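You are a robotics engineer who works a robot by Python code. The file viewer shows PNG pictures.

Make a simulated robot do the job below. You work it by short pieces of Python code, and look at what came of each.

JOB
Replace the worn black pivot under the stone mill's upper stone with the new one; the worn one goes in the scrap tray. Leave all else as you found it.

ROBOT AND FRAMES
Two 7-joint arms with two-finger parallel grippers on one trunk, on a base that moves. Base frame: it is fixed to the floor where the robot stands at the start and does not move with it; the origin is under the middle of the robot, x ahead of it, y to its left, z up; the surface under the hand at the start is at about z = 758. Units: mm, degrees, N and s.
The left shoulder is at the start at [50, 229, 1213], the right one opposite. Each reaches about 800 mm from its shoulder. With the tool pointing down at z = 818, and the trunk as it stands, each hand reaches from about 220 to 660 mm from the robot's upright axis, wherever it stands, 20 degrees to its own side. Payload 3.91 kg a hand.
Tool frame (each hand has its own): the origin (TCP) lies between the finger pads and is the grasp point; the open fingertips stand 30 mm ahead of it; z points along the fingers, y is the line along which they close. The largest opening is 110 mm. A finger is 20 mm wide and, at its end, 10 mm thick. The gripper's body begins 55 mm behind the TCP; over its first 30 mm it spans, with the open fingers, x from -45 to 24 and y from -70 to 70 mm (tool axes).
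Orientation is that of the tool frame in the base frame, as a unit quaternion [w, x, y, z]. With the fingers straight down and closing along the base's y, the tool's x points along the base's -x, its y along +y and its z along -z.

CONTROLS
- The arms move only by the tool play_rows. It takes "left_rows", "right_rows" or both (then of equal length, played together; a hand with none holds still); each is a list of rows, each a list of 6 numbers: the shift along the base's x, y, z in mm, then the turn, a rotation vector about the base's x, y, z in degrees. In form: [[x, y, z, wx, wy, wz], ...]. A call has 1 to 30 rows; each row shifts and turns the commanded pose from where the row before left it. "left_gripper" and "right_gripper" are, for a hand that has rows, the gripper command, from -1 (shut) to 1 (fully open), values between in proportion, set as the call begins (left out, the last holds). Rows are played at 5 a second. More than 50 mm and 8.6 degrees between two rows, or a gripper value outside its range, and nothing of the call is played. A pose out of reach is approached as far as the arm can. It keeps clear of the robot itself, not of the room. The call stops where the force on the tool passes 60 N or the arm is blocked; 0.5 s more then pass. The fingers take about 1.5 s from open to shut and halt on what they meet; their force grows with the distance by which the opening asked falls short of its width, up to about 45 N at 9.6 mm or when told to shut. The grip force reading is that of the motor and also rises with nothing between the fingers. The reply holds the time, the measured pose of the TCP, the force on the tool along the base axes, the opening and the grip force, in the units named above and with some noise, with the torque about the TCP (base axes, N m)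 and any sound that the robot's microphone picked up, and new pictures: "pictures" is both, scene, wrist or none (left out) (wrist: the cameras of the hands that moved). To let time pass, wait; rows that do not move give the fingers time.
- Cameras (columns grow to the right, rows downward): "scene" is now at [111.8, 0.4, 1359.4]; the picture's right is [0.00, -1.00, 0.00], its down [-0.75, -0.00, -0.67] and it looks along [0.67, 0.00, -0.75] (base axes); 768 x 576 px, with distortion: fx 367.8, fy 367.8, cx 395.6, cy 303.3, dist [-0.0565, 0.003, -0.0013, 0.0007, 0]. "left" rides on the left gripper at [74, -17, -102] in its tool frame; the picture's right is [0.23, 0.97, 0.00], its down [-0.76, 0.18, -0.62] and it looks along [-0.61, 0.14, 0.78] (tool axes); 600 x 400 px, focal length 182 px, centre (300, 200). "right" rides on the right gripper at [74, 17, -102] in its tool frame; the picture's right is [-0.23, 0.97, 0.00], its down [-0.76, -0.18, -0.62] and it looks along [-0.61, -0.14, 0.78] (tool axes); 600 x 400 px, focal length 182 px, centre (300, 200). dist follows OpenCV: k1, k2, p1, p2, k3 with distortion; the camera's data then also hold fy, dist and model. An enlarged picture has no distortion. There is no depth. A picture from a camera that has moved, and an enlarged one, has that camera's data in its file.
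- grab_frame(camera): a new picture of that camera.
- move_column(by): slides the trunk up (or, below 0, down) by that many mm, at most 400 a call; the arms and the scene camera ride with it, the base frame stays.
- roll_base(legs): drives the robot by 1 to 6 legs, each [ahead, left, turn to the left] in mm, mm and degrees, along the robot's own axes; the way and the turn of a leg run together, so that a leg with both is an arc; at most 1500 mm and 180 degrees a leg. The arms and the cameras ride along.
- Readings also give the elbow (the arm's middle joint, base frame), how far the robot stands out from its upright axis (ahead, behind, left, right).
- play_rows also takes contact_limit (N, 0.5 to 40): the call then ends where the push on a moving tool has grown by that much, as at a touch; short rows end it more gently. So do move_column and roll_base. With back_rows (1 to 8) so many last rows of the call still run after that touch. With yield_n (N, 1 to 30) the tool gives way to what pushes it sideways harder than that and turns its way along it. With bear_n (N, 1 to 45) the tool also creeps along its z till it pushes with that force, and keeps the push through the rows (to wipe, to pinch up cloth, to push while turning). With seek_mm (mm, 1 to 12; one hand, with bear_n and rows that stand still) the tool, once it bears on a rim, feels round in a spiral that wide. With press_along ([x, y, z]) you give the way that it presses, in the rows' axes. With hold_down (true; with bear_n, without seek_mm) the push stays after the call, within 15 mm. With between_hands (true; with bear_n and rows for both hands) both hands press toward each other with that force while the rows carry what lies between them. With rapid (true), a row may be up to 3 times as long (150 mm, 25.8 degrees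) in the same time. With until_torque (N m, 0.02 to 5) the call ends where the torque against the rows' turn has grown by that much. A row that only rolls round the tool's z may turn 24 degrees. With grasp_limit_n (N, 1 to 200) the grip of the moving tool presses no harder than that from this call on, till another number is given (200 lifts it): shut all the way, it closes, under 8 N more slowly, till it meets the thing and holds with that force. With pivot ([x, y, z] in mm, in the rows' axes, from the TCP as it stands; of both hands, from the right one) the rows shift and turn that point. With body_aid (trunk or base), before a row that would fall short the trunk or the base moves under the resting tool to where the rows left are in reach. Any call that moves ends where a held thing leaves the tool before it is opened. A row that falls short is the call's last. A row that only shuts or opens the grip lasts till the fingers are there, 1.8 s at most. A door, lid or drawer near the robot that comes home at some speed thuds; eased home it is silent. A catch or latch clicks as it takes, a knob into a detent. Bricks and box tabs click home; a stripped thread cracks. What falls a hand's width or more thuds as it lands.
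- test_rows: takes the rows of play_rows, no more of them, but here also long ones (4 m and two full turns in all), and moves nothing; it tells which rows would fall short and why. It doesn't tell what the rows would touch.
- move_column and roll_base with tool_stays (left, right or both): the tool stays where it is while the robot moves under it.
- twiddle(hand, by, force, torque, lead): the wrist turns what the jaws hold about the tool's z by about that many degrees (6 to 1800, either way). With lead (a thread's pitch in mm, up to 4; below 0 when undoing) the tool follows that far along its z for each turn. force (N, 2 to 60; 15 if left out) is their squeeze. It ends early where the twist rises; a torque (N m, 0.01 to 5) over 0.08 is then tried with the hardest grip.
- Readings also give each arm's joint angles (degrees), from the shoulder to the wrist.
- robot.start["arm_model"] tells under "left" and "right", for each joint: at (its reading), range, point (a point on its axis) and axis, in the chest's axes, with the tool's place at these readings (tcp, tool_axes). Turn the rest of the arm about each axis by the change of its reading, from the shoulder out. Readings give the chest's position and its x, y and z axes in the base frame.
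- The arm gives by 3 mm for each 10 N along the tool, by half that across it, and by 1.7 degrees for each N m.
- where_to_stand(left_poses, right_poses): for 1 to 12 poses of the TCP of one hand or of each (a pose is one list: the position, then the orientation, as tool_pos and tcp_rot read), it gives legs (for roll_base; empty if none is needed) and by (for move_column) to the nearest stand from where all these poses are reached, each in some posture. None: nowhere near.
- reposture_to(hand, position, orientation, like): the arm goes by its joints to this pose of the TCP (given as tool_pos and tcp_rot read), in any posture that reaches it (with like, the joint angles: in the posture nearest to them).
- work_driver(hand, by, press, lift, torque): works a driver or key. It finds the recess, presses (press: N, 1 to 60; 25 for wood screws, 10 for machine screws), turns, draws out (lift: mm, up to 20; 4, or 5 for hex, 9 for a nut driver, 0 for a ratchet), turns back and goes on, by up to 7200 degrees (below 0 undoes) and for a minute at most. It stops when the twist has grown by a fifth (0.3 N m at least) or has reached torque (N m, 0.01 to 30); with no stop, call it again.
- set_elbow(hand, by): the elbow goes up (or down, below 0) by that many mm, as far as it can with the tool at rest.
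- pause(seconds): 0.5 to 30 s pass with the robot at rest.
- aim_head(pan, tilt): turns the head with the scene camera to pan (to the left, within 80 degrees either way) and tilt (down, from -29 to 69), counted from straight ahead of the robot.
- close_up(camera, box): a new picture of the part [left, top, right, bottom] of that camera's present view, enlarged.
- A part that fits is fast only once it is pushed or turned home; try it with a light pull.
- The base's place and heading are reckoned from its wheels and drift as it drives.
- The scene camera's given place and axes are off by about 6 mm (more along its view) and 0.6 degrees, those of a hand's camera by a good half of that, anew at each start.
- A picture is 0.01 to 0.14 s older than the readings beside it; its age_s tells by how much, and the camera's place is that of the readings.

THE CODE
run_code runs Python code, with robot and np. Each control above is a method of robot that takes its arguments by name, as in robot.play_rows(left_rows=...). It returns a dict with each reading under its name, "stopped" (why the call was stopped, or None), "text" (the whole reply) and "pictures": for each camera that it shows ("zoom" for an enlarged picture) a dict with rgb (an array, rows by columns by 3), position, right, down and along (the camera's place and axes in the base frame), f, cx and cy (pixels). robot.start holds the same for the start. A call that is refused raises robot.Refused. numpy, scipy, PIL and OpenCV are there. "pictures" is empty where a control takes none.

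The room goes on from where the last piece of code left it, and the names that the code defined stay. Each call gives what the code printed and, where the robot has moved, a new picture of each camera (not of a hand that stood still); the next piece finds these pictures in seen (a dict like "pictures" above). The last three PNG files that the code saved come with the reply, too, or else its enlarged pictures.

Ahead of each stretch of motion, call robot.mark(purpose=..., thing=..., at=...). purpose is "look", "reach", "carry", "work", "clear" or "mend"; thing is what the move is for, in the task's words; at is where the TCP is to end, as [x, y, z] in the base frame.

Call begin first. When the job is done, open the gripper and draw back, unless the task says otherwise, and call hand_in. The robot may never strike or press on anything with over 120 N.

Request:
begin()

```text
The code runs in /workdir/runs/start0.
t: 0.0
left_tool_pos: [326.1, 137.0, 1106.4]
left_tcp_rot: [0.0, 0.001, 1.0, 0.0]
left_wrist_force: [-0.4, 1.1, 0.4]
left_wrist_torque: [0.03, 0.01, 0.03]
left_finger_gap: 109.9
left_gripper_force: 0.0
left_joint angles: [89.4, 42.2, -71.2, 128.1, -78.8, 104.6, -92.7]
left_elbow: [292.9, 422.1, 1217.7]
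right_tool_pos: [486.4, -193.2, 1057.8]
right_tcp_rot: [0.0, 0.001, 1.0, 0.0]
right_wrist_force: [0.1, -0.1, 0.0]
right_wrist_torque: [0.0, -0.03, 0.01]
right_finger_gap: 110.0
right_gripper_force: 0.1
right_joint angles: [89.1, 41.8, -82.4, 95.6, -90.0, 97.0, -126.3]
right_elbow: [295.0, -420.0, 1211.7]
trunk travel left (down, up): [-433.0, 70.0]
robot x, y, heading: [-2.0, -0.8, -0.0]
stands out: [534.0, 295.0, 490.0, 486.0]
chest position: [-0.2, 0.2, 1212.8]
chest axes: [[1.0, 0.0, 0.0], [0.0, 1.0, 0.0], [0.0, 0.0, 1.0]]
head pan, tilt: [0.2, 48.2]
at 0 s; pictures: scene, right, left
```

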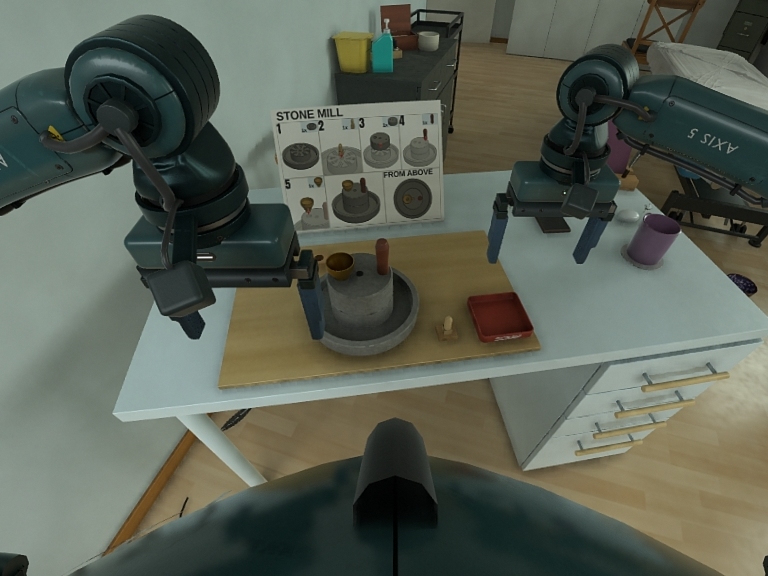

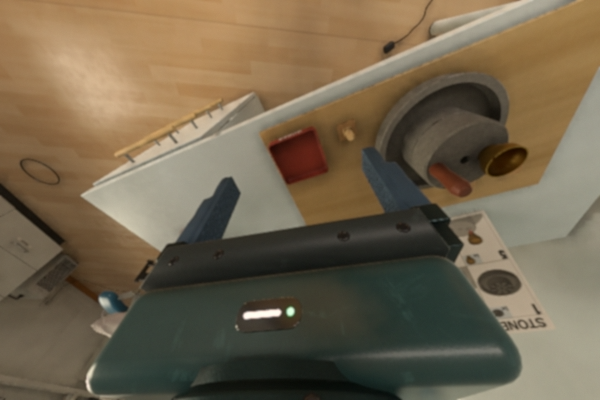

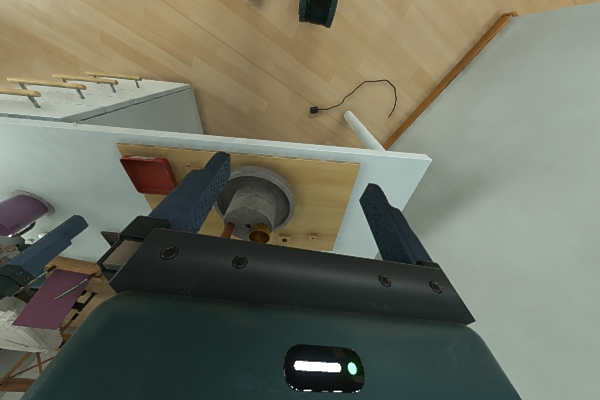

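```python
from PIL import Image
def sv(p,name):
    Image.fromarray(np.array(p['rgb']).astype(np.uint8)).save(name)
def cu(cam,box,name):
    r=robot.close_up(camera=cam,box=box); p=r['pictures']['zoom']; sv(p,name); return p
z1=cu('scene',[265,95,455,238],'a.png')
z2=cu('scene',[290,225,450,365],'b.png')
z3=cu('scene',[420,270,550,365],'c.png')
print({k:(v if k!='rgb' else v.shape) for k,v in z1.items()})
print(robot.start.keys())
print({k:(v if k!='rgb' else v.shape) for k,v in robot.start['pictures']['scene'].items()})
print(robot.start['arm_model'])
```

```text
{'position': array([1.1180e+02, 4.0000e-01, 1.3594e+03]), 'right': array([ 0.004, -1.   ,  0.   ]), 'down': array([-0.7456, -0.003 , -0.6664]), 'along': array([ 0.6663,  0.0027, -0.7456]), 'f': 1431.0, 'cx': 527.2, 'cy': 830.3, 'age_s': 0.018, 'rgb': (576, 768, 3)}
dict_keys(['stopped', 'text', 't', 'left_tool_pos', 'left_tcp_rot', 'left_wrist_force', 'left_wrist_torque', 'left_finger_gap', 'left_gripper_force', 'left_joint angles', 'left_elbow', 'right_tool_pos', 'right_tcp_rot', 'right_wrist_force', 'right_wrist_torque', 'right_finger_gap', 'right_gripper_force', 'right_joint angles', 'right_elbow', 'trunk travel left (down, up)', 'robot x, y, heading', 'stands out', 'chest position', 'chest axes', 'head pan, tilt', 'pictures', 'arm_model'])
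{'position': array([1.1180e+02, 4.0000e-01, 1.3594e+03]), 'right': array([ 0.004, -1.   ,  0.   ]), 'down': array([-0.7456, -0.003 , -0.6664]), 'along': array([ 0.6663,  0.0027, -0.7456]), 'f': 367.8, 'cx': 395.6, 'cy': 303.3, 'fy': 367.8, 'dist': array([-0.0565,  0.003 , -0.0013,  0.0007,  0.    ]), 'model': 'radial', 'age_s': 0.018, 'rgb': (576, 768, 3)}
{'left': {'at': [89.35, 42.21, -71.18, 128.09, -78.76, 104.6, -92.69], 'range': [[-66.0, 170.0], [-23.0, 147.0], [-147.0, 147.0], [2.0, 144.0], [-164.0, 164.0], [-115.0, 115.0], [-172.0, 172.0]], 'point': [[50.0, 164.6, 0.0], [50.0, 229.0, 0.0], [118.9, 291.5, -0.8], [292.4, 423.2, 3.7], [316.4, 332.4, 31.8], [325.9, 135.3, 83.5], [325.8, 135.2, 28.5]], 'axis': [[0.0, -1.0, 0.0], [0.0113, 0.0, 0.9999], [-0.7407, -0.6718, 0.0084], [0.206, -0.2389, -0.9489], [-0.0464, 0.9663, -0.2533], [0.9989, 0.0478, -0.0007], [0.0006, 0.0013, 1.0]], 'slides': [False, False, False, False, False, False, False], 'tcp': [325.7, 135.0, -106.5], 'tool_axes': [[-1.0, -0.0009, 0.0006], [-0.0009, 1.0, -0.0013], [-0.0006, -0.0013, -1.0]]}, 'right': {'at': [89.09, 41.8, -82.43, 95.56, -90.01, 96.98, -126.27], 'range': [[-66.0, 170.0], [-23.0, 147.0], [-147.0, 147.0], [2.0, 144.0], [-164.0, 164.0], [-115.0, 115.0], [-172.0, 172.0]], 'point': [[50.0, -164.6, 0.0], [50.0, -229.0, 0.0], [119.3, -291.0, -1.1], [294.3, -420.8, -1.2], [366.8, -355.9, 10.5], [486.7, -192.6, 35.3], [486.7, -192.6, -19.7]], 'axis': [[0.0, -1.0, 0.0], [-0.0158, 0.0, -0.9999], [0.7454, -0.6665, -0.0118], [-0.0721, -0.0982, 0.9925], [0.5873, 0.8001, 0.1218], [-0.8061, 0.5918, -0.0001], [0.0002, 0.0001, -1.0]], 'slides': [False, False, False, False, False, False, False], 'tcp': [486.7, -192.6, -154.7], 'tool_axes': [[-1.0, 0.0002, -0.0002], [0.0002, 1.0, 0.0001], [0.0002, 0.0001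, -1.0]]}}
at 0 s; pictures: a.png, b.png, c.png
```

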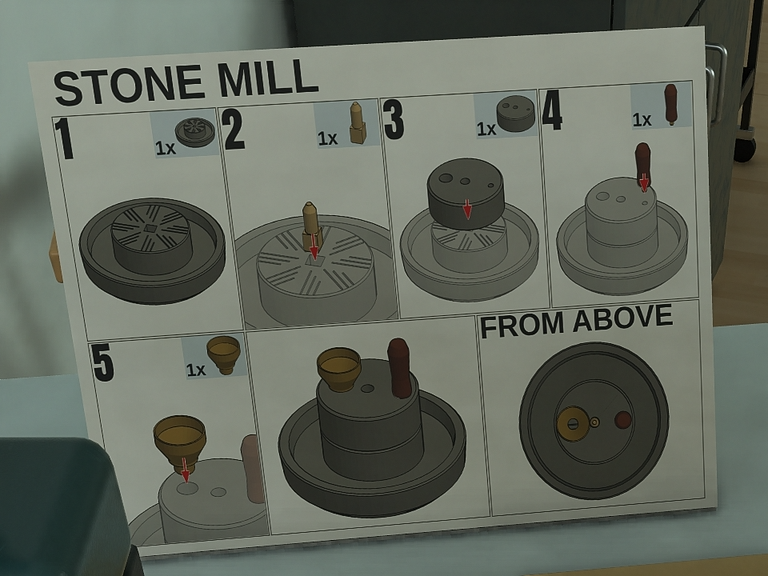

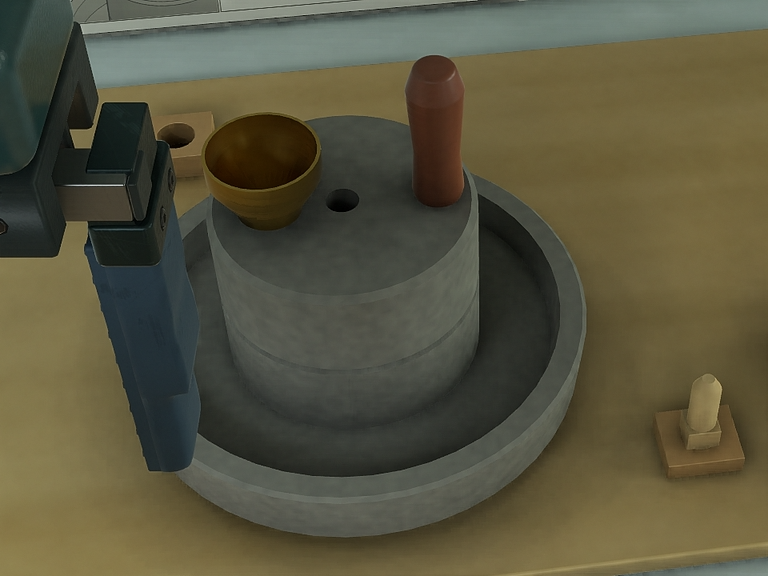

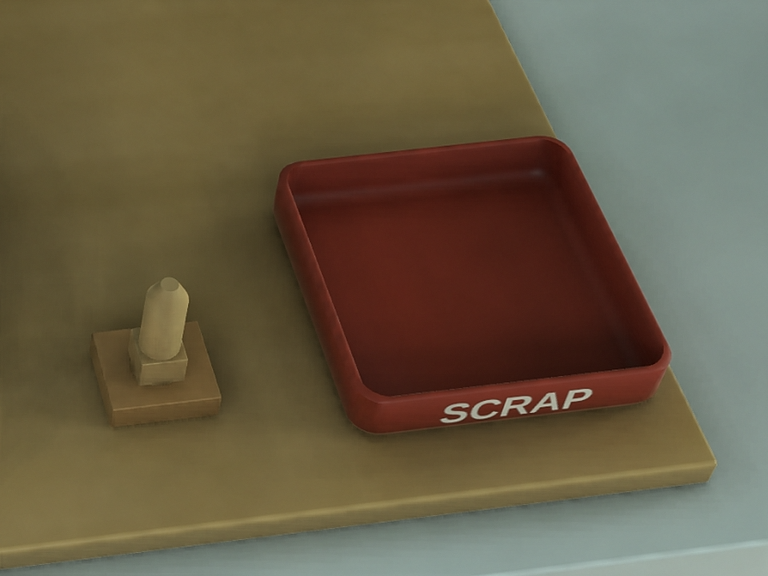

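```python
zl=cu('left',[200,145,365,255],'a.png')
zr=cu('right',[365,60,560,215],'b.png')
z4=cu('scene',[315,110,400,175],'c.png')
for z in (zl,zr): print({k:(v if k!='rgb' else v.shape) for k,v in z.items()})
```

```text
{'position': array([ 251.6,  117.6, 1209.3]), 'right': array([-0.2294,  0.9734, -0.0011]), 'down': array([0.761 , 0.1802, 0.6231]), 'along': array([ 0.6067,  0.1421, -0.7821]), 'f': 660.3, 'cx': 363.6, 'cy': 200.0, 'age_s': 0.045, 'rgb': (400, 600, 3)}
{'position': array([ 413.6, -175.6, 1160.9]), 'right': array([0.2282, 0.9736, 0.001 ]), 'down': array([ 0.7607, -0.1789,  0.624 ]), 'along': array([ 0.6077, -0.1416, -0.7814]), 'f': 468.6, 'cx': -119.4, 'cy': 361.3, 'age_s': 0.043, 'rgb': (400, 600, 3)}
at 0 s; pictures: a.png, b.png, c.png
```

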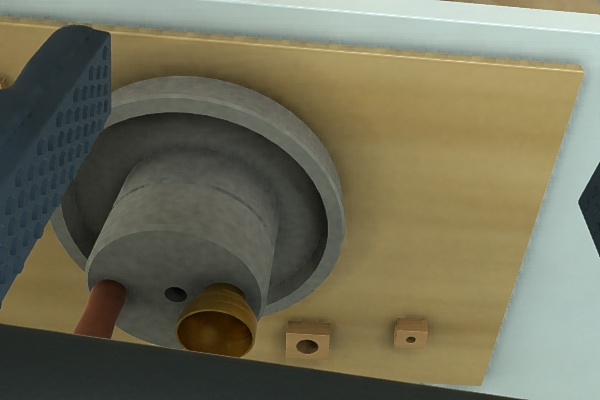

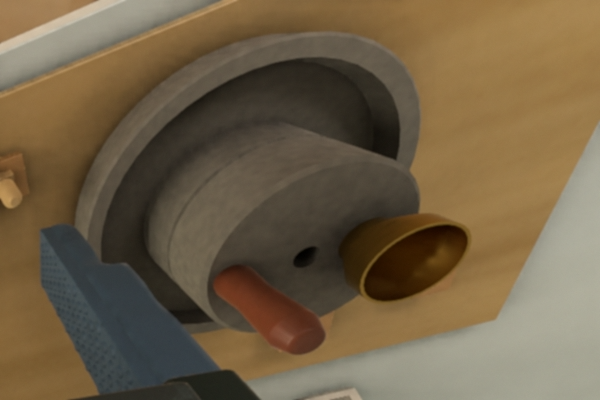

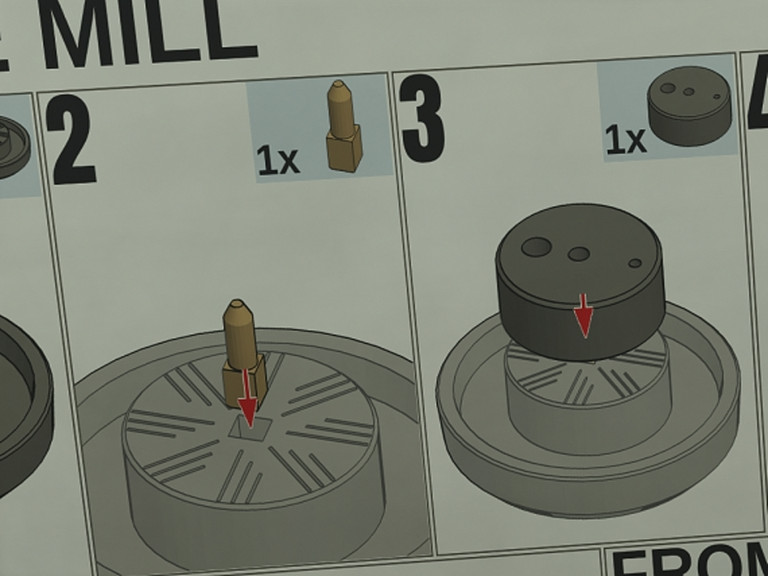

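```python
import cv2
from scipy.spatial.transform import Rotation as Rot
from scipy.optimize import least_squares
np.set_printoptions(precision=2,suppress=True)
def ray(p,u,v):
    if 'dist' in p and p.get('dist') is not None:
        K=np.array([[p['f'],0,p['cx']],[0,p.get('fy',p['f']),p['cy']],[0,0,1.]])
        x,y=cv2.undistortPoints(np.array([[[u,v]]],float),K,np.array(p['dist'],float))[0,0]
    else:
        x,y=(u-p['cx'])/p['f'],(v-p['cy'])/p['f']
    d=np.array(p['along'])+x*np.array(p['right'])+y*np.array(p['down'])
    return np.array(p['position'],float),d/np.linalg.norm(d)
def atz(p,u,v,z):
    o,d=ray(p,u,v); return o+d*(z-o[2])/d[2]
def proj(p,X):
    X=np.atleast_2d(np.array(X,float))-np.array(p['position'])
    z=X@np.array(p['along']); x=X@np.array(p['right'])/z; y=X@np.array(p['down'])/z
    if 'dist' in p and p.get('dist') is not None:
        k1,k2,p1,p2,k3=p['dist']; r2=x*x+y*y; c=1+k1*r2+k2*r2*r2+k3*r2**3
        x,y=x*c+2*p1*x*y+p2*(r2+2*x*x), y*c+p1*(r2+2*y*y)+2*p2*x*y
    return np.stack([p['cx']+p['f']*x,p['cy']+p.get('fy',p['f'])*y],1)
def tri(*obs):
    A=np.zeros((3,3));b=np.zeros(3);R=[]
    for p,u,v in obs:
        o,d=ray(p,u,v);M=np.eye(3)-np.outer(d,d);A+=M;b+=M@o;R.append((o,M))
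    X=np.linalg.solve(A,b)
    return X,[round(float(np.linalg.norm(M@(X-o))),1) for o,M in R]
print('hole',tri((z2,342.5,200),(zl,175.5,294.5),(zr,305.5,256.5)))
print('hole lr',tri((zl,175.5,294.5),(zr,305.5,256.5)))
print('handle top',tri((z2,434,68),(zr,303,342)))
print('funnel',tri((z2,262,151),(zl,215,334),(zr,415,262)))
print('block1',tri((z2,176,135),(zl,307.5,346.5)))
zr2=cu('right',[255,105,375,195],'a.png')
z5=cu('scene',[318,232,403,296],'b.png')
z6=cu('scene',[200,215,560,410],'c.png')
```

```text
hole (array([614.85,  67.24, 880.85]), [3.0, 4.8, 4.8])
hole lr (array([614.14,  65.14, 882.  ]), [4.5, 4.5])
handle top (array([626.91,  26.21, 944.51]), [2.5, 2.5])
funnel (array([608.74, 100.43, 915.75]), [2.3, 4.4, 4.7])
block1 (array([753.01, 179.83, 801.08]), [1.8, 1.8])
at 0 s; pictures: a.png, b.png, c.png
```

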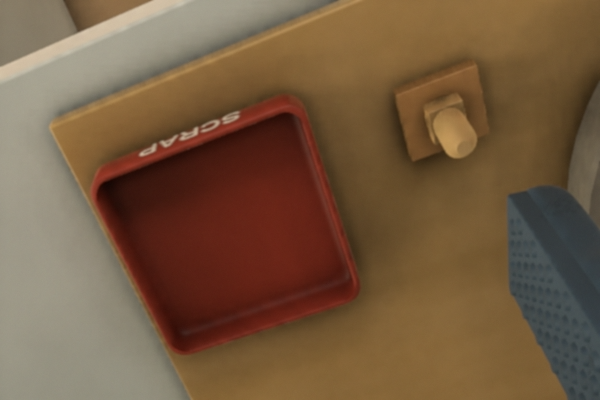

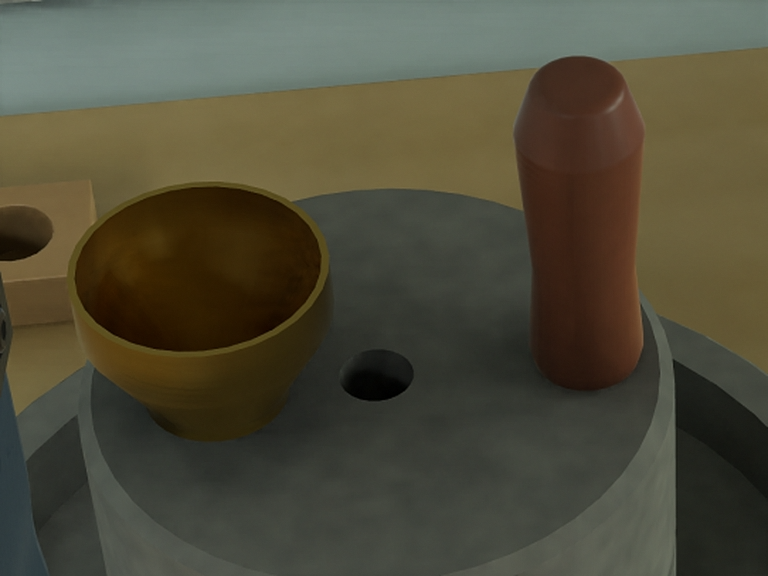

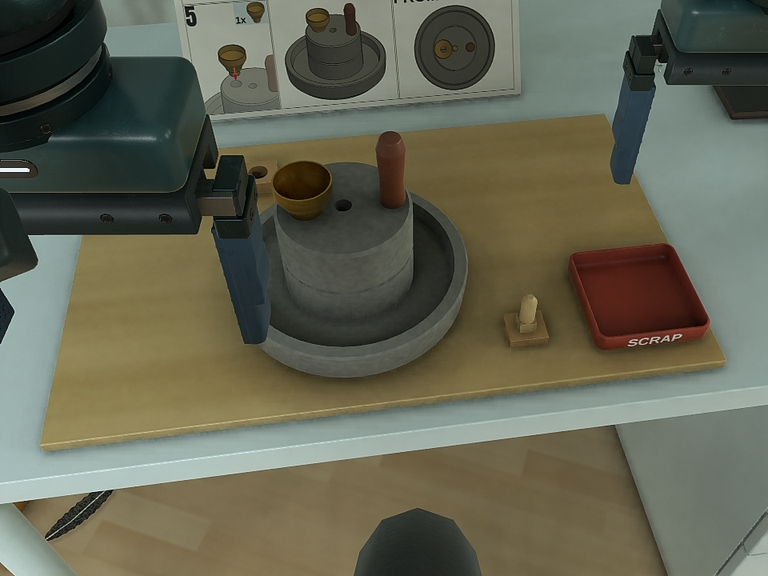

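```python
print(z2['f'],z5['f'],z6['f'],z3['f'])
print('board corner FR',tri((z3,716,460),(zr2,51,124)))
print('board corner FL',tri((z6,41,445),(zl,583,71)))
print('pivot tip',tri((z3,169.5,284),(zr2,464,148)))
def fitc(P):
    P=np.array(P)[:,:2];A=np.c_[2*P,np.ones(len(P))];s=np.linalg.lstsq(A,(P**2).sum(1),rcond=None)[0]
    r=np.sqrt(s[2]+s[0]**2+s[1]**2);return s[:2],r,np.std(np.linalg.norm(P-s[:2],axis=1))
for z in (870,880,890):
    print(z,fitc([atz(z2,u,v,z) for u,v in [(355,116),(212,205),(472,200),(340,295),(260,277),(430,268),(400,121),(310,120)]]), atz(z2,342.5,200,z))
    print(z,fitc([atz(zl,u,v,z) for u,v in [(88,280),(172,230),(120,241),(230,245),(262,295)]]),atz(zl,175.5,294.5,z))
    print(z,fitc([atz(zr,u,v,z) for u,v in [(208,280),(250,215),(300,180),(370,165),(417,195),(240,328)]]),atz(zr,305.5,256.5,z))
```

```text
1503.3 3297.4 768.7 2143.0
board corner FR (array([ 519.42, -284.38,  776.36]), [3.6, 3.6])
board corner FL (array([448.45, 338.61, 743.7 ]), [0.6, 0.6])
pivot tip (array([ 562.32, -103.36,  811.59]), [3.7, 3.7])
870 (array([625.83,  71.53]), np.float64(60.952082607584686), np.float64(0.4185482157998309)) [625.76  71.82 870.  ]
870 (array([632.63,  65.99]), np.float64(63.28425288234352), np.float64(1.8431597280512628)) [634.18  64.   870.  ]
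870 (array([618.35,  72.3 ]), np.float64(60.756069865060184), np.float64(0.5715224650566897)) [617.38  71.4  870.  ]
880 (array([615.33,  70.07]), np.float64(59.706637519574315), np.float64(0.40999594330692474)) [615.26  70.36 880.  ]
880 (array([621.4 ,  67.51]), np.float64(61.41911132965874), np.float64(1.7888373075369897)) [622.91  65.58 880.  ]
880 (array([611.31,  63.78]), np.float64(58.66751469615999), np.float64(0.5518757663604563)) [610.37  62.91 880.  ]
890 (array([604.82,  68.62]), np.float64(58.46119243156635), np.float64(0.40144367081405014)) [604.76  68.9  890.  ]
890 (array([610.17,  69.04]), np.float64(59.553969776989184), np.float64(1.7345148870225942)) [611.63  67.16 890.  ]
890 (array([604.27,  55.26]), np.float64(56.57895952727573), np.float64(0.5322290676640608)) [603.37  54.42 890.  ]
at 0 s; pictures: none, as the robot has not moved
```

```python
S0=robot.start['pictures']['scene'];L0=robot.start['pictures']['left'];R0=robot.start['pictures']['right']
for n,(u,v) in dict(FL=(41,445),FR=(725,361),BR=(605,114),L=(82,236)).items(): print('board',n,atz(z6,u,v,768))
print('board by left',atz(zl,583,71,768),atz(zl,481,385,768),'by right',atz(zr2,51,124,768))
for u,v in [(113,413),(440,377),(766,332),(152,306)]: print('table',atz(S0,u,v,758))
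for u,v in [(196,437),(115,550)]: print('wall foot',atz(S0,u,v,0))
for u,v in [(385,148),(505,15)]: print('wall foot L',atz(L0,u,v,0))
print('leg foot',atz(L0,348,114,0),'cabinet',atz(S0,523,470,0),atz(L0,192,84,0),'wheel',atz(L0,318,27,60))
print('sheet',atz(S0,300,234,758),atz(S0,445,222,758))
for z in (795,805,815):
    print(z,'dish',fitc([atz(z2,u,v,z) for u,v in [(584,310),(560,235),(500,188),(560,392),(470,470),(340,497),(240,480)]]),
      fitc([atz(zr,u,v,z) for u,v in [(88,235),(130,155),(200,95),(320,47),(395,70),(419,130)]]))
print('blocks',atz(zl,307.5,346.5,795),atz(zl,411,340,795))
print('tray',[atz(z3,u,v,790) for u,v in [(282,165),(560,135),(672,360),(365,403)]])
z7=cu('scene',[322,285,422,360],'a.png')
z8=cu('scene',[418,305,478,350],'b.png')
zr3=cu('right',[325,115,370,147],'c.png')
```

```text
board FL [435.4  324.69 768.  ]
board FR [ 524.74 -283.09  768.  ]
board BR [ 899.81 -230.54  768.  ]
board L [684.11 363.25 768.  ]
board by left [437.94 327.63 768.  ] [817.37 383.12 768.  ] by right [ 520.39 -290.27  768.  ]
table [383.03 507.68 758.  ]
table [465.13 -80.96 758.  ]
table [ 567.37 -800.41  758.  ]
table [638.29 547.61 758.  ]
wall foot [638.1  764.82   0.  ]
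wall foot [252.11 908.12   0.  ]
wall foot L [605.72 804.79   0.  ]
wall foot L [-112.96 1019.26    0.  ]
leg foot [460.   470.07   0.  ] cabinet [ 528.06 -453.26    0.  ] [ 515.13 -448.26    0.  ] wheel [133.81 173.5   60.  ]
sheet [894.8  257.47 758.  ] [ 948.74 -131.67  758.  ]
795 dish (array([624.96,  70.63]), np.float64(116.42257413424011), np.float64(0.7367066415871104)) (array([628.09,  73.61]), np.float64(120.08767108788467), np.float64(1.1492770501213505))
805 dish (array([615.87,  69.38]), np.float64(114.359807051772), np.float64(0.7236537244789613)) (array([622.23,  66.8 ]), np.float64(116.80569046236317), np.float64(1.1178674559666184))
815 dish (array([606.78,  68.14]), np.float64(112.29703996930623), np.float64(0.7106008073707741)) (array([616.37,  59.99]), np.float64(113.52370983683919), np.float64(1.0864578618118952))
blocks [763.25 181.56 795.  ] [730.6  277.05 795.  ]
tray [array([ 639.86, -151.08,  790.  ]), array([ 655.27, -254.98,  790.  ]), array([ 551.43, -270.17,  790.  ]), array([ 533.2 , -164.74,  790.  ])]
at 0 s; pictures: a.png, b.png, c.png
```

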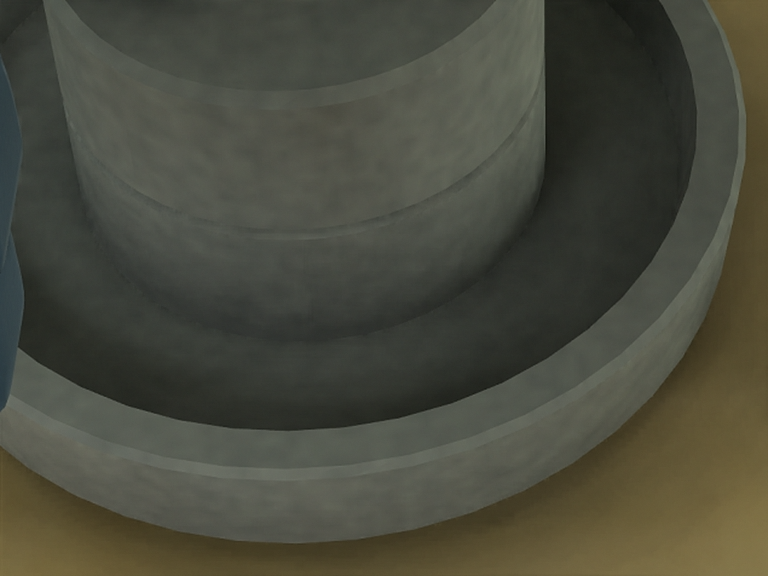

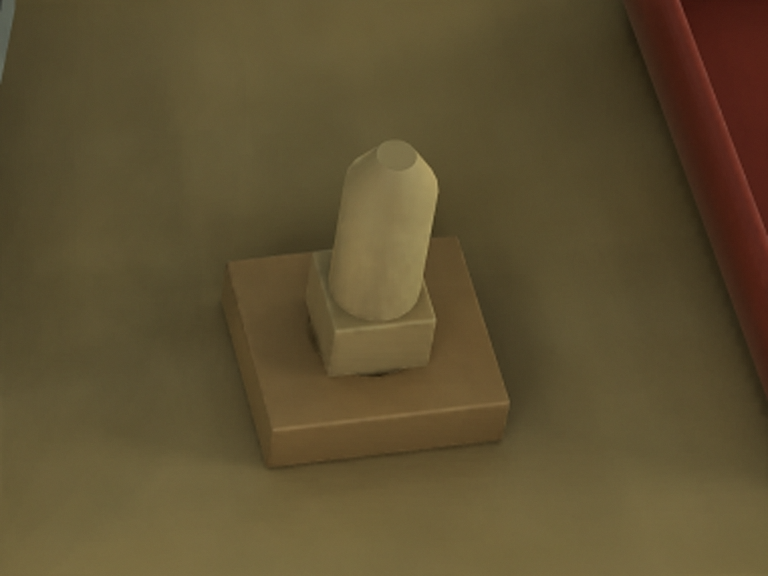

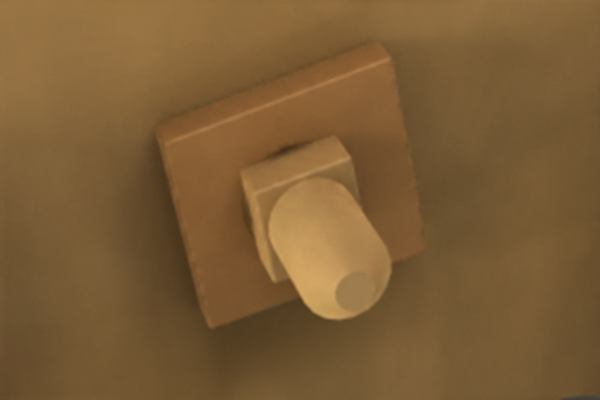

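```python
def oncyl(p,u,v,c,r):
    o,d=ray(p,u,v);a=d[:2]@d[:2];w=o[:2]-np.array(c);b=2*w@d[:2];cc=w@w-r*r
    s=(-b-np.sqrt(b*b-4*a*cc))/2/a;return o+s*d
for v in (107,235,340): print(oncyl(z7,287,v,(615.3,70.2),60))
K=np.array([0,0,1.])
def quat(R): q=Rot.from_matrix(R).as_quat(); return [q[3],q[0],q[1],q[2]]
def mat(q): return Rot.from_quat([q[1],q[2],q[3],q[0]]).as_matrix()
def hold(side,C,zc,out=0,psi=12,th=40,g=66,r=60):
    s=1 if side=='left' else -1
    ps,t=np.radians([psi,th]); e=s*np.array([-np.sin(ps),np.cos(ps),0])
    z=-np.sin(t)*e-np.cos(t)*K; x=-np.cos(t)*e+np.sin(t)*K; y=np.cross(z,x)
    p=np.array([C[0],C[1],zc])+e*(np.sqrt(r*r-g*g/4)+out)-10*x-30*z
    return p,np.c_[x,y,z]
def down(yaw): return Rot.from_euler('z',yaw,degrees=True).as_matrix()@np.diag([-1.,1,-1])
def pl(pr): return [float(a) for a in list(pr[0])+quat(pr[1])]
LP=[pl(hold('left',C,z)) for C,z in [((615,68),860),((615,68),925),((515,266),925),((515,266),798)]]
RP=[pl(hold('right',C,z)) for C,z in [((615,68),860),((615,68),925),((515,266),925),((515,266),798)]]
RP+=[pl(([615,68,863],down(-82))),pl(([615,68,930],down(-82))),pl(([562,-103,822],down(-82))),pl(([595,-210,820],down(-82)))]
print(np.array(LP),np.array(RP))
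print(robot.where_to_stand(left_poses=LP,right_poses=RP))
```

```text
[555.37  67.23 874.35]
[555.3   70.67 827.77]
[555.41  73.79 785.5 ]
[[598.98 143.37 876.55   0.22   0.73  -0.59   0.27]
 [598.98 143.37 941.55   0.22   0.73  -0.59   0.27]
 [498.98 341.37 941.55   0.22   0.73  -0.59   0.27]
 [498.98 341.37 814.55   0.22   0.73  -0.59   0.27]] [[ 631.02   -7.37  876.55   -0.27    0.59    0.73    0.22]
 [ 631.02   -7.37  941.55   -0.27    0.59    0.73    0.22]
 [ 531.02  190.63  941.55   -0.27    0.59    0.73    0.22]
 [ 531.02  190.63  814.55   -0.27    0.59    0.73    0.22]
 [ 615.     68.    863.      0.      0.66    0.75    0.  ]
 [ 615.     68.    930.      0.      0.66    0.75    0.  ]
 [ 562.   -103.    822.      0.      0.66    0.75    0.  ]
 [ 595.   -210.    820.      0.      0.66    0.75    0.  ]]
{'stopped': None, 'text': 'legs: [[150.0, 75.0, 0.0]]\nby: -100.0', 'legs': [[150.0, 75.0, 0.0]], 'by': -100.0, 'pictures': {}}
at 0 s; pictures: scene
```

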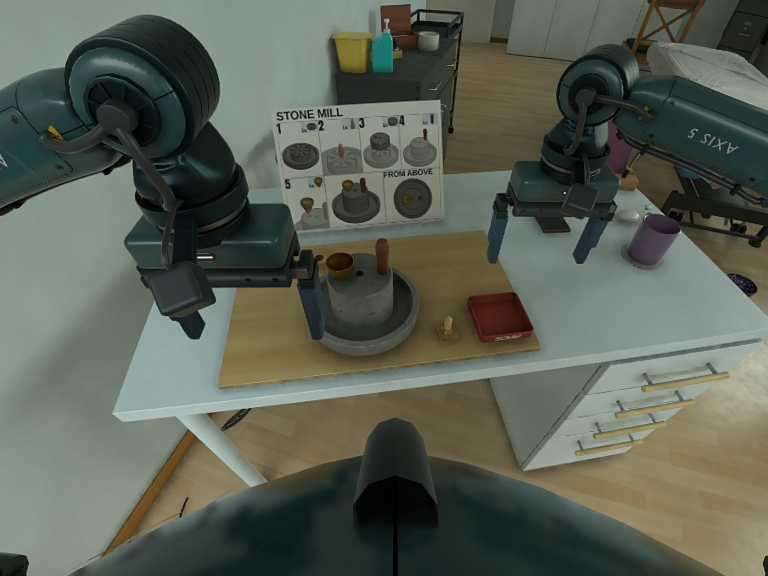

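```python
print([atz(L0,u,v,0) for u,v in [(314,110),(345,98),(375,80),(395,95)]])
print([atz(L0,318,27,z) for z in (0,80,150)])
AM=robot.start['arm_model']
def fk(side,q):
    m=AM[side];T=np.eye(4);pts=[]
    for i in range(7):
        p=np.array(m['point'][i]);pts.append((T@np.r_[p,1])[:3])
        a=np.array(m['axis'][i]);R=Rot.from_rotvec(a/np.linalg.norm(a)*np.radians(q[i]-m['at'][i])).as_matrix()
        M=np.eye(4);M[:3,:3]=R;M[:3,3]=p-R@p;T=T@M
    return (T@np.r_[m['tcp'],1])[:3],T[:3,:3]@np.array(m['tool_axes']).T,np.array(pts)
def ik(side,p,R,chest,q0=None):
    m=AM[side];q0=np.array(m['at'] if q0 is None else q0,float);rg=np.array(m['range'])
    def f(q):
        a,B,_=fk(side,q);return np.r_[a+chest-p,200*Rot.from_matrix(B@R.T).as_rotvec(),0.01*(q-q0)*np.array([1,1,1,1,.3,1,.1])]
    s=least_squares(f,np.clip(q0,rg[:,0]+.1,rg[:,1]-.1),bounds=(rg[:,0],rg[:,1]))
    return s.x,np.linalg.norm(s.fun[:6]),fk(side,s.x)[2][3]+chest
for chest in ([150,75,1113],[130,75,1150],[130,75,1213]):
    print(chest)
    for side,PP in (('left',LP),('right',RP)):
        for P in PP:
            q,e,el=ik(side,np.array(P[:3]),mat(P[3:]),np.array(chest));print(side,q.round(0),round(e,1),el.round(0))
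zz=cu('left',[200,0,440,160],'a.png')
```

```text
[array([486.44, 259.3 ,   0.  ]), array([382.34, 418.86,   0.  ]), array([260.81, 547.98,   0.  ]), array([301.  , 696.48,   0.  ])]
[array([127.66, 176.42,   0.  ]), array([135.86, 172.53,  80.  ]), array([143.04, 169.12, 150.  ])]
[150, 75, 1113]
left [ 58.  45. -67. 109. -97.  59. -23.] 0.0 [402. 509. 996.]
left [ 65.  45. -64. 111. -92.  65. -18.] 0.0 [ 415.  510. 1024.]
left [ 78.  91. -83. 125. -62.  58. -54.] 0.0 [ 216.  614. 1112.]
left [ 62.  84. -91. 118. -67.  41. -66.] 0.0 [ 246.  610. 1088.]
right [ 71.  39. -78.  88. -70.  67. -62.] 0.0 [ 440. -335. 1034.]
right [ 77.  40. -77.  90. -67.  72. -57.] 0.0 [ 445. -339. 1063.]
right [ 72.  15. -75. 100. -91.  65. -23.] 0.0 [ 492. -216. 1026.]
right [  58.   15.  -80.   93. -100.   58.  -33.] 0.0 [ 461. -214.  956.]
right [  79.   14.  -87.   86. -101.   90.  -27.] 0.0 [ 500. -210. 1057.]
right [ 87.  14. -84.  87. -93.  95. -26.] 0.0 [ 505. -211. 1098.]
right [  73.   46.  -89.  111. -105.   84.  -33.] 0.0 [ 418. -365. 1048.]
right [  74.   58.  -88.  103. -101.   81.  -53.] 0.0 [ 374. -407. 1063.]
[130, 75, 1150]
left [ 55.  42. -68. 102. -97.  56. -29.] 0.0 [ 384.  496. 1017.]
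left [ 62.  43. -66. 106. -93.  62. -24.] 0.0 [ 395.  501. 1045.]
left [ 72.  86. -84. 120. -64.  54. -57.] 0.0 [ 219.  612. 1140.]
left [ 56.  78. -89. 110. -66.  39. -70.] 0.0 [ 250.  603. 1103.]
right [ 68.  35. -79.  80. -70.  66. -68.] 0.0 [ 427. -318. 1056.]
right [ 75.  37. -78.  84. -68.  70. -63.] 0.0 [ 431. -325. 1085.]
right [ 69.  14. -76.  95. -92.  64. -29.] 0.0 [ 466. -213. 1045.]
right [ 56.  13. -80.  85. -98.  56. -41.] 0.0 [ 436. -203.  981.]
right [  75.   12.  -87.   78. -104.   87.  -32.] 0.0 [ 478. -199. 1074.]
right [ 83.  13. -85.  81. -97.  92. -30.] 0.0 [ 484. -203. 1113.]
right [  69.   43.  -89.  103. -108.   81.  -37.] 0.0 [ 404. -353. 1067.]
right [  70.   54.  -88.   95. -103.   77.  -55.] 0.0 [ 367. -392. 1082.]
[130, 75, 1213]
left [  49.   39.  -69.   96. -100.   51.  -35.] 0.0 [ 375.  486. 1053.]
left [ 55.  42. -68. 102. -97.  57. -28.] 0.0 [ 385.  497. 1081.]
left [ 65.  83. -88. 116. -66.  46. -63.] 0.0 [ 233.  609. 1189.]
left [ 47.  72. -88. 101. -64.  34. -78.] 0.0 [ 267.  592. 1135.]
right [ 63.  32. -81.  73. -71.  62. -75.] 0.0 [ 423. -304. 1091.]
right [ 68.  36. -79.  80. -70.  66. -68.] 0.0 [ 427. -318. 1120.]
right [ 62.  14. -78.  91. -96.  60. -34.] 0.0 [ 452. -211. 1074.]
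right [ 50.  10. -81.  76. -99.  51. -49.] 0.0 [ 419. -190. 1018.]
right [  69.   10.  -88.   73. -110.   82.  -34.] 0.0 [ 468. -190. 1101.]
right [  76.   12.  -87.   79. -104.   87.  -31.] 0.0 [ 478. -199. 1139.]
right [  63.   41.  -91.   97. -113.   75.  -39.] 0.0 [ 400. -341. 1099.]
right [  63.   50.  -89.   88. -107.   70.  -57.] 0.0 [ 371. -379. 1117.]
at 0 s; pictures: a.png
```

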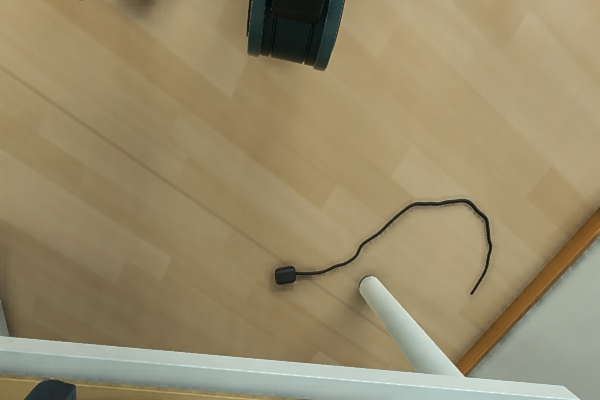

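```python
def st(r):
    print('t',r.get('t'),'stopped',r['stopped'])
    for s in ('left','right'):
        if s+'_tool_pos' in r: print(s,r[s+'_tool_pos'],r[s+'_tcp_rot'],'F',r[s+'_wrist_force'],'T',r[s+'_wrist_torque'],'gap',r[s+'_finger_gap'],'grip',r[s+'_gripper_force'])
    global last; last=r
robot.mark(purpose='reach',thing='upper stone',at=[636,-118,958])
r=robot.roll_base(legs=[[150,75,0]]); st(r); S1=r['pictures']['scene']
def boxat(p,X,w):
    u,v=proj(p,X)[0];h=w*p['rgb'].shape[0]/p['rgb'].shape[1];return [int(round(a)) for a in (u-w/2,v-h/2,u+w/2,v+h/2)]
if not r['stopped']:
    m1=cu('scene',boxat(S1,[615,68,850],190),'a.png')
    r=robot.move_column(by=-100); st(r); print(r['text'])
```

```text
t 1.8 stopped None
left [477.7, 208.2, 1106.8] [-0.001, 0.002, 1.0, 0.0] F [0.6, -0.2, 0.2] T [0.04, 0.01, -0.01] gap 109.9 grip 0.0
right [639.6, -118.8, 1057.8] [0.0, 0.002, 1.0, 0.0] F [0.3, -0.4, -0.1] T [0.01, 0.03, -0.02] gap 110.0 grip 0.2
t 3.5 stopped None
left [477.9, 209.2, 1008.5] [0.0, 0.002, 1.0, 0.0] F [-0.3, -0.5, 0.0] T [-0.03, 0.0, -0.02] gap 109.9 grip 0.1
right [638.8, -119.8, 960.1] [0.001, 0.001, 1.0, 0.0] F [0.1, -0.2, -0.8] T [0.01, -0.02, 0.01] gap 110.0 grip 0.2
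t: 3.5
left_tool_pos: [477.9, 209.2, 1008.5]
left_tcp_rot: [0.0, 0.002, 1.0, 0.0]
left_wrist_force: [-0.3, -0.5, 0.0]
left_wrist_torque: [-0.03, 0.0, -0.02]
left_finger_gap: 109.9
left_gripper_force: 0.1
left_joint angles: [90.0, 42.2, -71.1, 127.9, -78.1, 104.7, -92.6]
left_elbow: [447.7, 498.2, 1118.4]
right_tool_pos: [638.8, -119.8, 960.1]
right_tcp_rot: [0.001, 0.001, 1.0, 0.0]
right_wrist_force: [0.1, -0.2, -0.8]
right_wrist_torque: [0.01, -0.02, 0.01]
right_finger_gap: 110.0
right_gripper_force: 0.2
right_joint angles: [89.8, 41.8, -82.8, 95.5, -89.4, 97.0, -126.2]
right_elbow: [446.4, -348.1, 1112.1]
trunk travel left (down, up): [-333.0, 170.0]
robot x, y, heading: [153.1, 75.5, -0.0]
stands out: [534.0, 295.0, 489.0, 486.0]
chest position: [153.2, 75.1, 1110.8]
chest axes: [[1.0, -0.0024, 0.0001], [0.0024, 1.0, 0.0], [-0.0001, 0.0, 1.0]]
head pan, tilt: [0.2, 48.2]
at 3 s; pictures: scene, right, left, a.png
```

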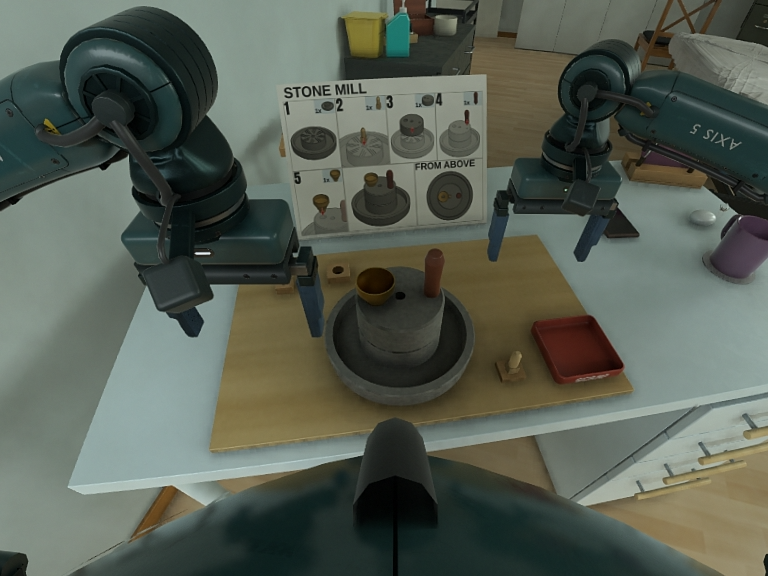

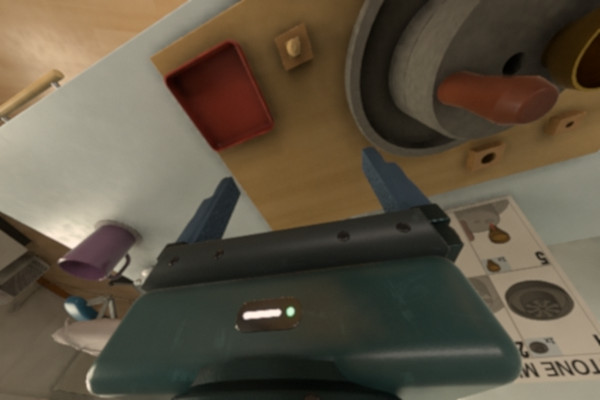

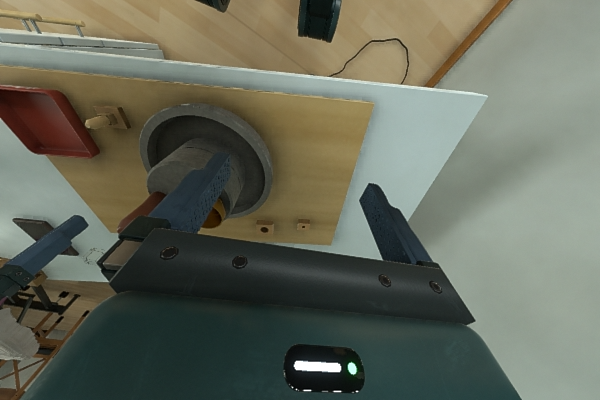

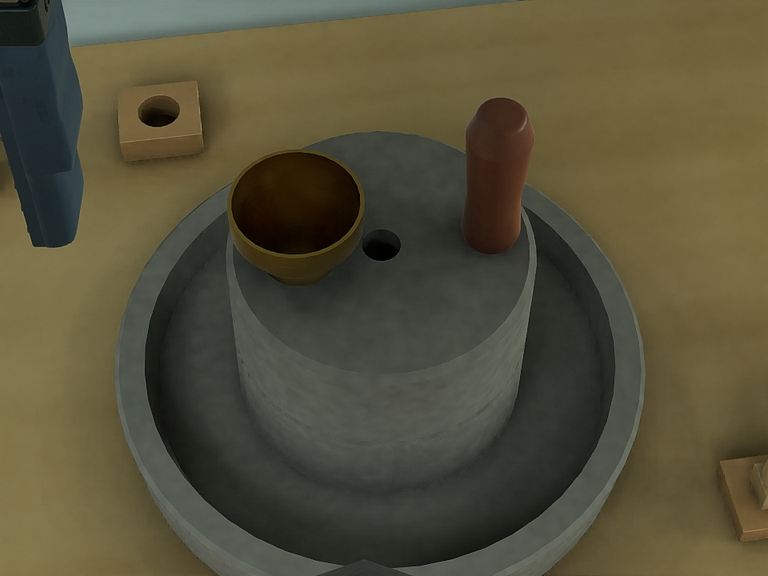

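```python
S2=seen['scene'];L2=seen['left'];R2=seen['right']
m2=cu('scene',[310,235,540,408],'a.png')
r2=cu('right',[260,0,600,200],'b.png')
l2=cu('left',[70,85,330,250],'c.png')
```

```text
at 3 s; pictures: a.png, b.png, c.png
```

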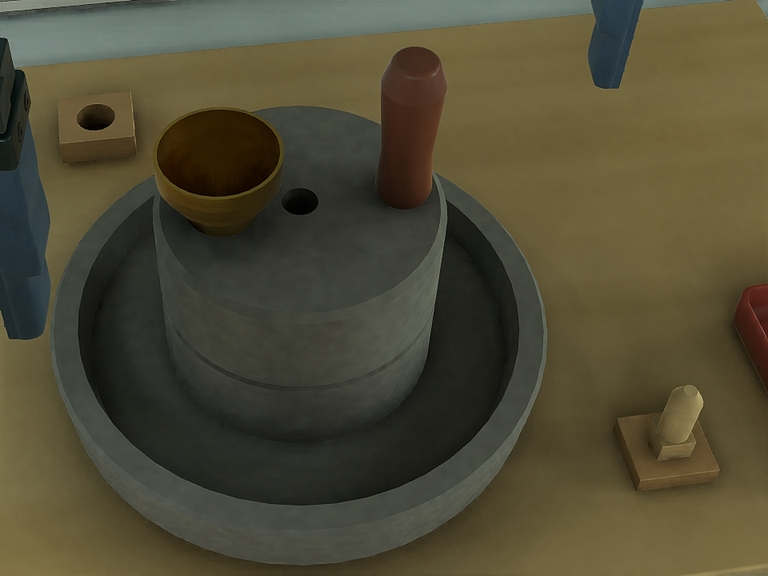

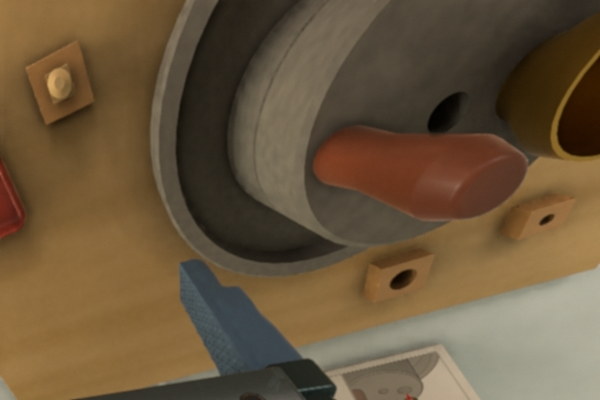

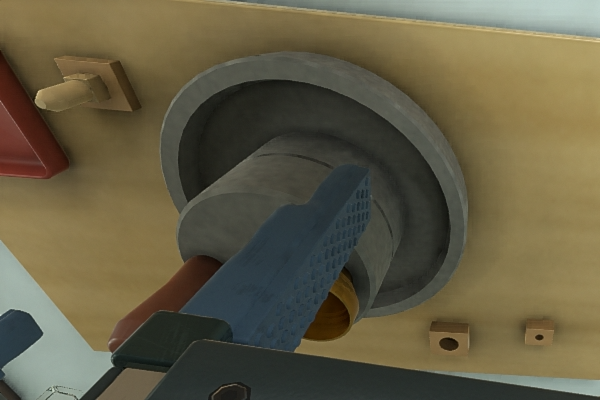

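```python
print('hole',tri((m2,300,201),(r2,448,113),(m1,381.5,245)))
print('handle top',tri((m2,416,62),(r2,490,186),(m1,502,115)))
print('block1',tri((m2,96,117),(r2,403,279),(l2,449.5,344),(m1,159,111)))
print('block2',tri((r2,547,219.5),(l2,539.5,337.5)))
print('pivot tip',tri((m2,690.5,391),(r2,58,83),(l2,39,101)))
print('holder corner FL',tri((m2,641,480),(r2,78,42),(l2,110,62)))
print('board FL',tri((S2,209,447),(L2,374,103)))
def cur(side): return np.array(last[side+'_tool_pos']),mat(last[side+'_tcp_rot'])
def path(poses,n,ease=True):
    # smooth path through poses (Bezier on position, slerp first->last), n rows
    P=np.array([p for p,R in poses],float);R0,R1=poses[0][1],poses[-1][1]
    w=Rot.from_matrix(R1@R0.T).as_rotvec(degrees=True)
    s=np.linspace(0,1,n+1)
    if ease: s=0.5*s+0.5*(3*s*s-2*s**3)
    def bz(t):
        Q=P.copy()
        while len(Q)>1: Q=(1-t)*Q[:-1]+t*Q[1:]
        return Q[0]
    X=np.array([bz(t) for t in s])
    return [[float(a) for a in np.r_[X[i+1]-X[i],w*(s[i+1]-s[i])]] for i in range(n)]
```

```text
hole (array([612.88,  68.44, 879.41]), [2.6, 4.4, 1.9])
handle top (array([619.6 ,  24.84, 950.92]), [2.2, 4.1, 1.9])
block1 (array([776.48, 183.96, 777.05]), [1.7, 5.7, 4.3, 1.3])
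block2 (array([741.36, 280.52, 777.6 ]), [4.6, 4.6])
pivot tip (array([ 557.61, -103.91,  821.22]), [5.0, 3.7, 1.4])
holder corner FL (array([539.57, -87.93, 776.24]), [4.2, 3.2, 1.2])
board FL (array([435.43, 321.28, 781.63]), [1.5, 1.5])
at 3 s; pictures: none, as the robot has not moved
```

```python
def handpts(side,g):
    P=[]
    def box(x,y,z,n=(3,3,6)):
        for a in np.linspace(*x,n[0]):
            for b in np.linspace(*y,n[1]):
                for c in np.linspace(*z,n[2]): P.append((a,b,c))
    for s in (1,-1):
        box((-10,10),(s*g/2,s*(g/2+12)),(0,30));box((-12,12),(s*g/2,s*(g/2+25)),(-55,0))
    box((-45,24),(-75,75),(-85,-55),(6,12,3));box((-50,30),(-105,105),(-135,-85),(6,15,3))
    cy=-17 if side=='left' else 17
    box((48,105),(cy-25,cy+25),(-140,-85),(4,4,4))
    return np.array(P)
def roll(pose,rows,sub=3):
    p,R=pose;out=[]
    for r in rows:
        for k in range(sub):
            p=p+np.array(r[:3])/sub;R=Rot.from_rotvec(np.array(r[3:])/sub,degrees=True).as_matrix()@R;out.append((p,R))
    return out
def dcyl(X,c,r,top):
    a=np.linalg.norm(X[:,:2]-np.array(c),axis=1)-r;b=X[:,2]-top
    return np.where((a>0)&(b>0),np.hypot(a,b),np.maximum(a,b)).min()
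def clear(side,pose,rows,g,obs):
    H=handpts(side,g);return {n:round(float(min(dcyl(H@R.T+p,*o) for p,R in roll(pose,rows))),1) for n,o in obs.items()}
C0=np.array([614,68.])
OBS=dict(stone=(C0,60,880),dish=(C0,116,807),handle=((621,25),13,952),funnel=((608,101),28,918),newp=((558,-104),10,824))
Lg=hold('left',C0,866,out=24);Rg=hold('right',C0,866,out=24)
lr=path([cur('left'),(np.array([560,250,930.]),None),Lg],17)
rr=path([cur('right'),(np.array([645,-100,915.]),None),Rg],17)
print(max(np.linalg.norm(r[3:]) for r in lr+rr))
print(clear('left',cur('left'),lr,66,OBS),clear('left',cur('left'),lr[:8],110,OBS))
print(clear('right',cur('right'),rr,66,OBS),clear('right',cur('right'),rr[:8],110,OBS))
print(robot.test_rows(left_rows=lr,right_rows=rr)['text'])
```

```text
7.913587715831544
{'stone': 21.1, 'dish': 46.1, 'handle': 108.6, 'funnel': 23.7, 'newp': 229.0} {'stone': 60.6, 'dish': 113.4, 'handle': 123.8, 'funnel': 36.8, 'newp': 274.4}
{'stone': 21.1, 'dish': 46.1, 'handle': 30.5, 'funnel': 84.3, 'newp': 56.3} {'stone': 51.6, 'dish': 90.2, 'handle': 48.8, 'funnel': 109.7, 'newp': 70.6}
every row is in reach
at 3 s; pictures: scene
```

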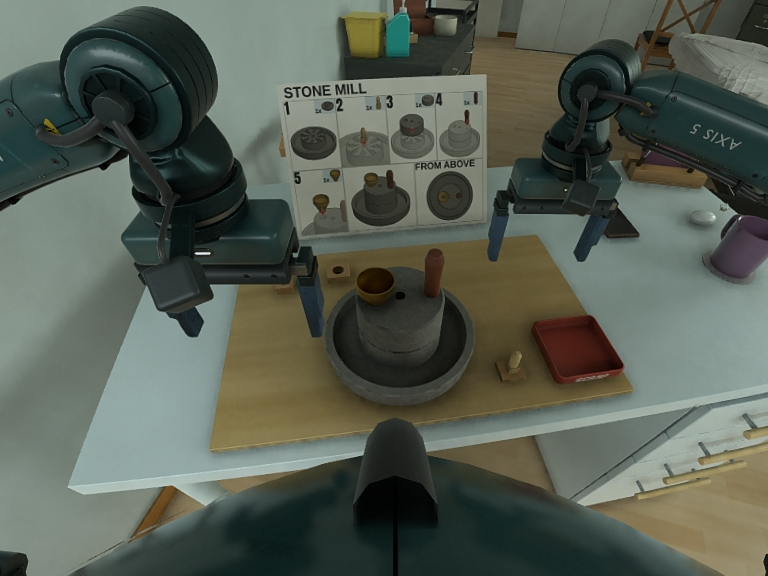

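```python
CMD={'left':cur('left'),'right':cur('right')}
def play(l=None,r=None,**kw):
    a={}
    if l is not None:a['left_rows']=l
    if r is not None:a['right_rows']=r
    res=robot.play_rows(**a,**kw);st(res)
    extra=[x for x in res['text'].split('\n') if not any(x.startswith(k) for k in ('t:','left_','right_','trunk','robot x','stands','chest','head'))]
    if extra: print(extra)
    return res
robot.mark(purpose='reach',thing='upper stone',at=[float(a) for a in Rg[0]])
r=play(lr,rr,left_gripper=0.2,right_gripper=0.2)
print(Lg[0],Rg[0]);print(r['text'])
```

```text
t 7.3 stopped None
left [592.2, 166.0, 879.3] [0.217, 0.729, -0.592, 0.267] F [-0.3, -0.5, 0.8] T [0.02, -0.01, -0.03] gap 66.5 grip 0.1
right [635.6, -30.5, 881.0] [-0.265, 0.591, 0.731, 0.216] F [-0.5, 1.5, 0.6] T [0.02, 0.01, 0.0] gap 65.8 grip 0.0
["left joints allow a turn about the tool's z of: [140.0, -190.0]", "right joints allow a turn about the tool's z of: [270.0, -110.0]"]
[592.99 166.85 882.55] [635.01 -30.85 882.55]
t: 7.3
left_tool_pos: [592.2, 166.0, 879.3]
left_tcp_rot: [0.217, 0.729, -0.592, 0.267]
left_wrist_force: [-0.3, -0.5, 0.8]
left_wrist_torque: [0.02, -0.01, -0.03]
left_finger_gap: 66.5
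left_gripper_force: 0.1
left_joint angles: [64.9, 51.1, -75.7, 111.6, -90.8, 53.0, -24.7]
left_elbow: [398.9, 531.6, 1030.2]
right_tool_pos: [635.6, -30.5, 881.0]
right_tcp_rot: [-0.265, 0.591, 0.731, 0.216]
right_wrist_force: [-0.5, 1.5, 0.6]
right_wrist_torque: [0.02, 0.01, 0.0]
right_finger_gap: 65.8
right_gripper_force: 0.0
right_joint angles: [69.8, 41.7, -76.0, 88.2, -69.7, 69.5, -64.1]
right_elbow: [430.7, -345.3, 1029.4]
left joints allow a turn about the tool's z of: [140.0, -190.0]
right joints allow a turn about the tool's z of: [270.0, -110.0]
trunk travel left (down, up): [-333.0, 170.0]
robot x, y, heading: [153.1, 75.5, -0.0]
stands out: [559.0, 295.0, 524.0, 490.0]
chest position: [152.9, 74.8, 1112.1]
chest axes: [[1.0, -0.0024, -0.0001], [0.0024, 1.0, 0.0], [0.0001, 0.0, 1.0]]
head pan, tilt: [0.2, 48.2]
at 7 s; pictures: scene, right, left
```

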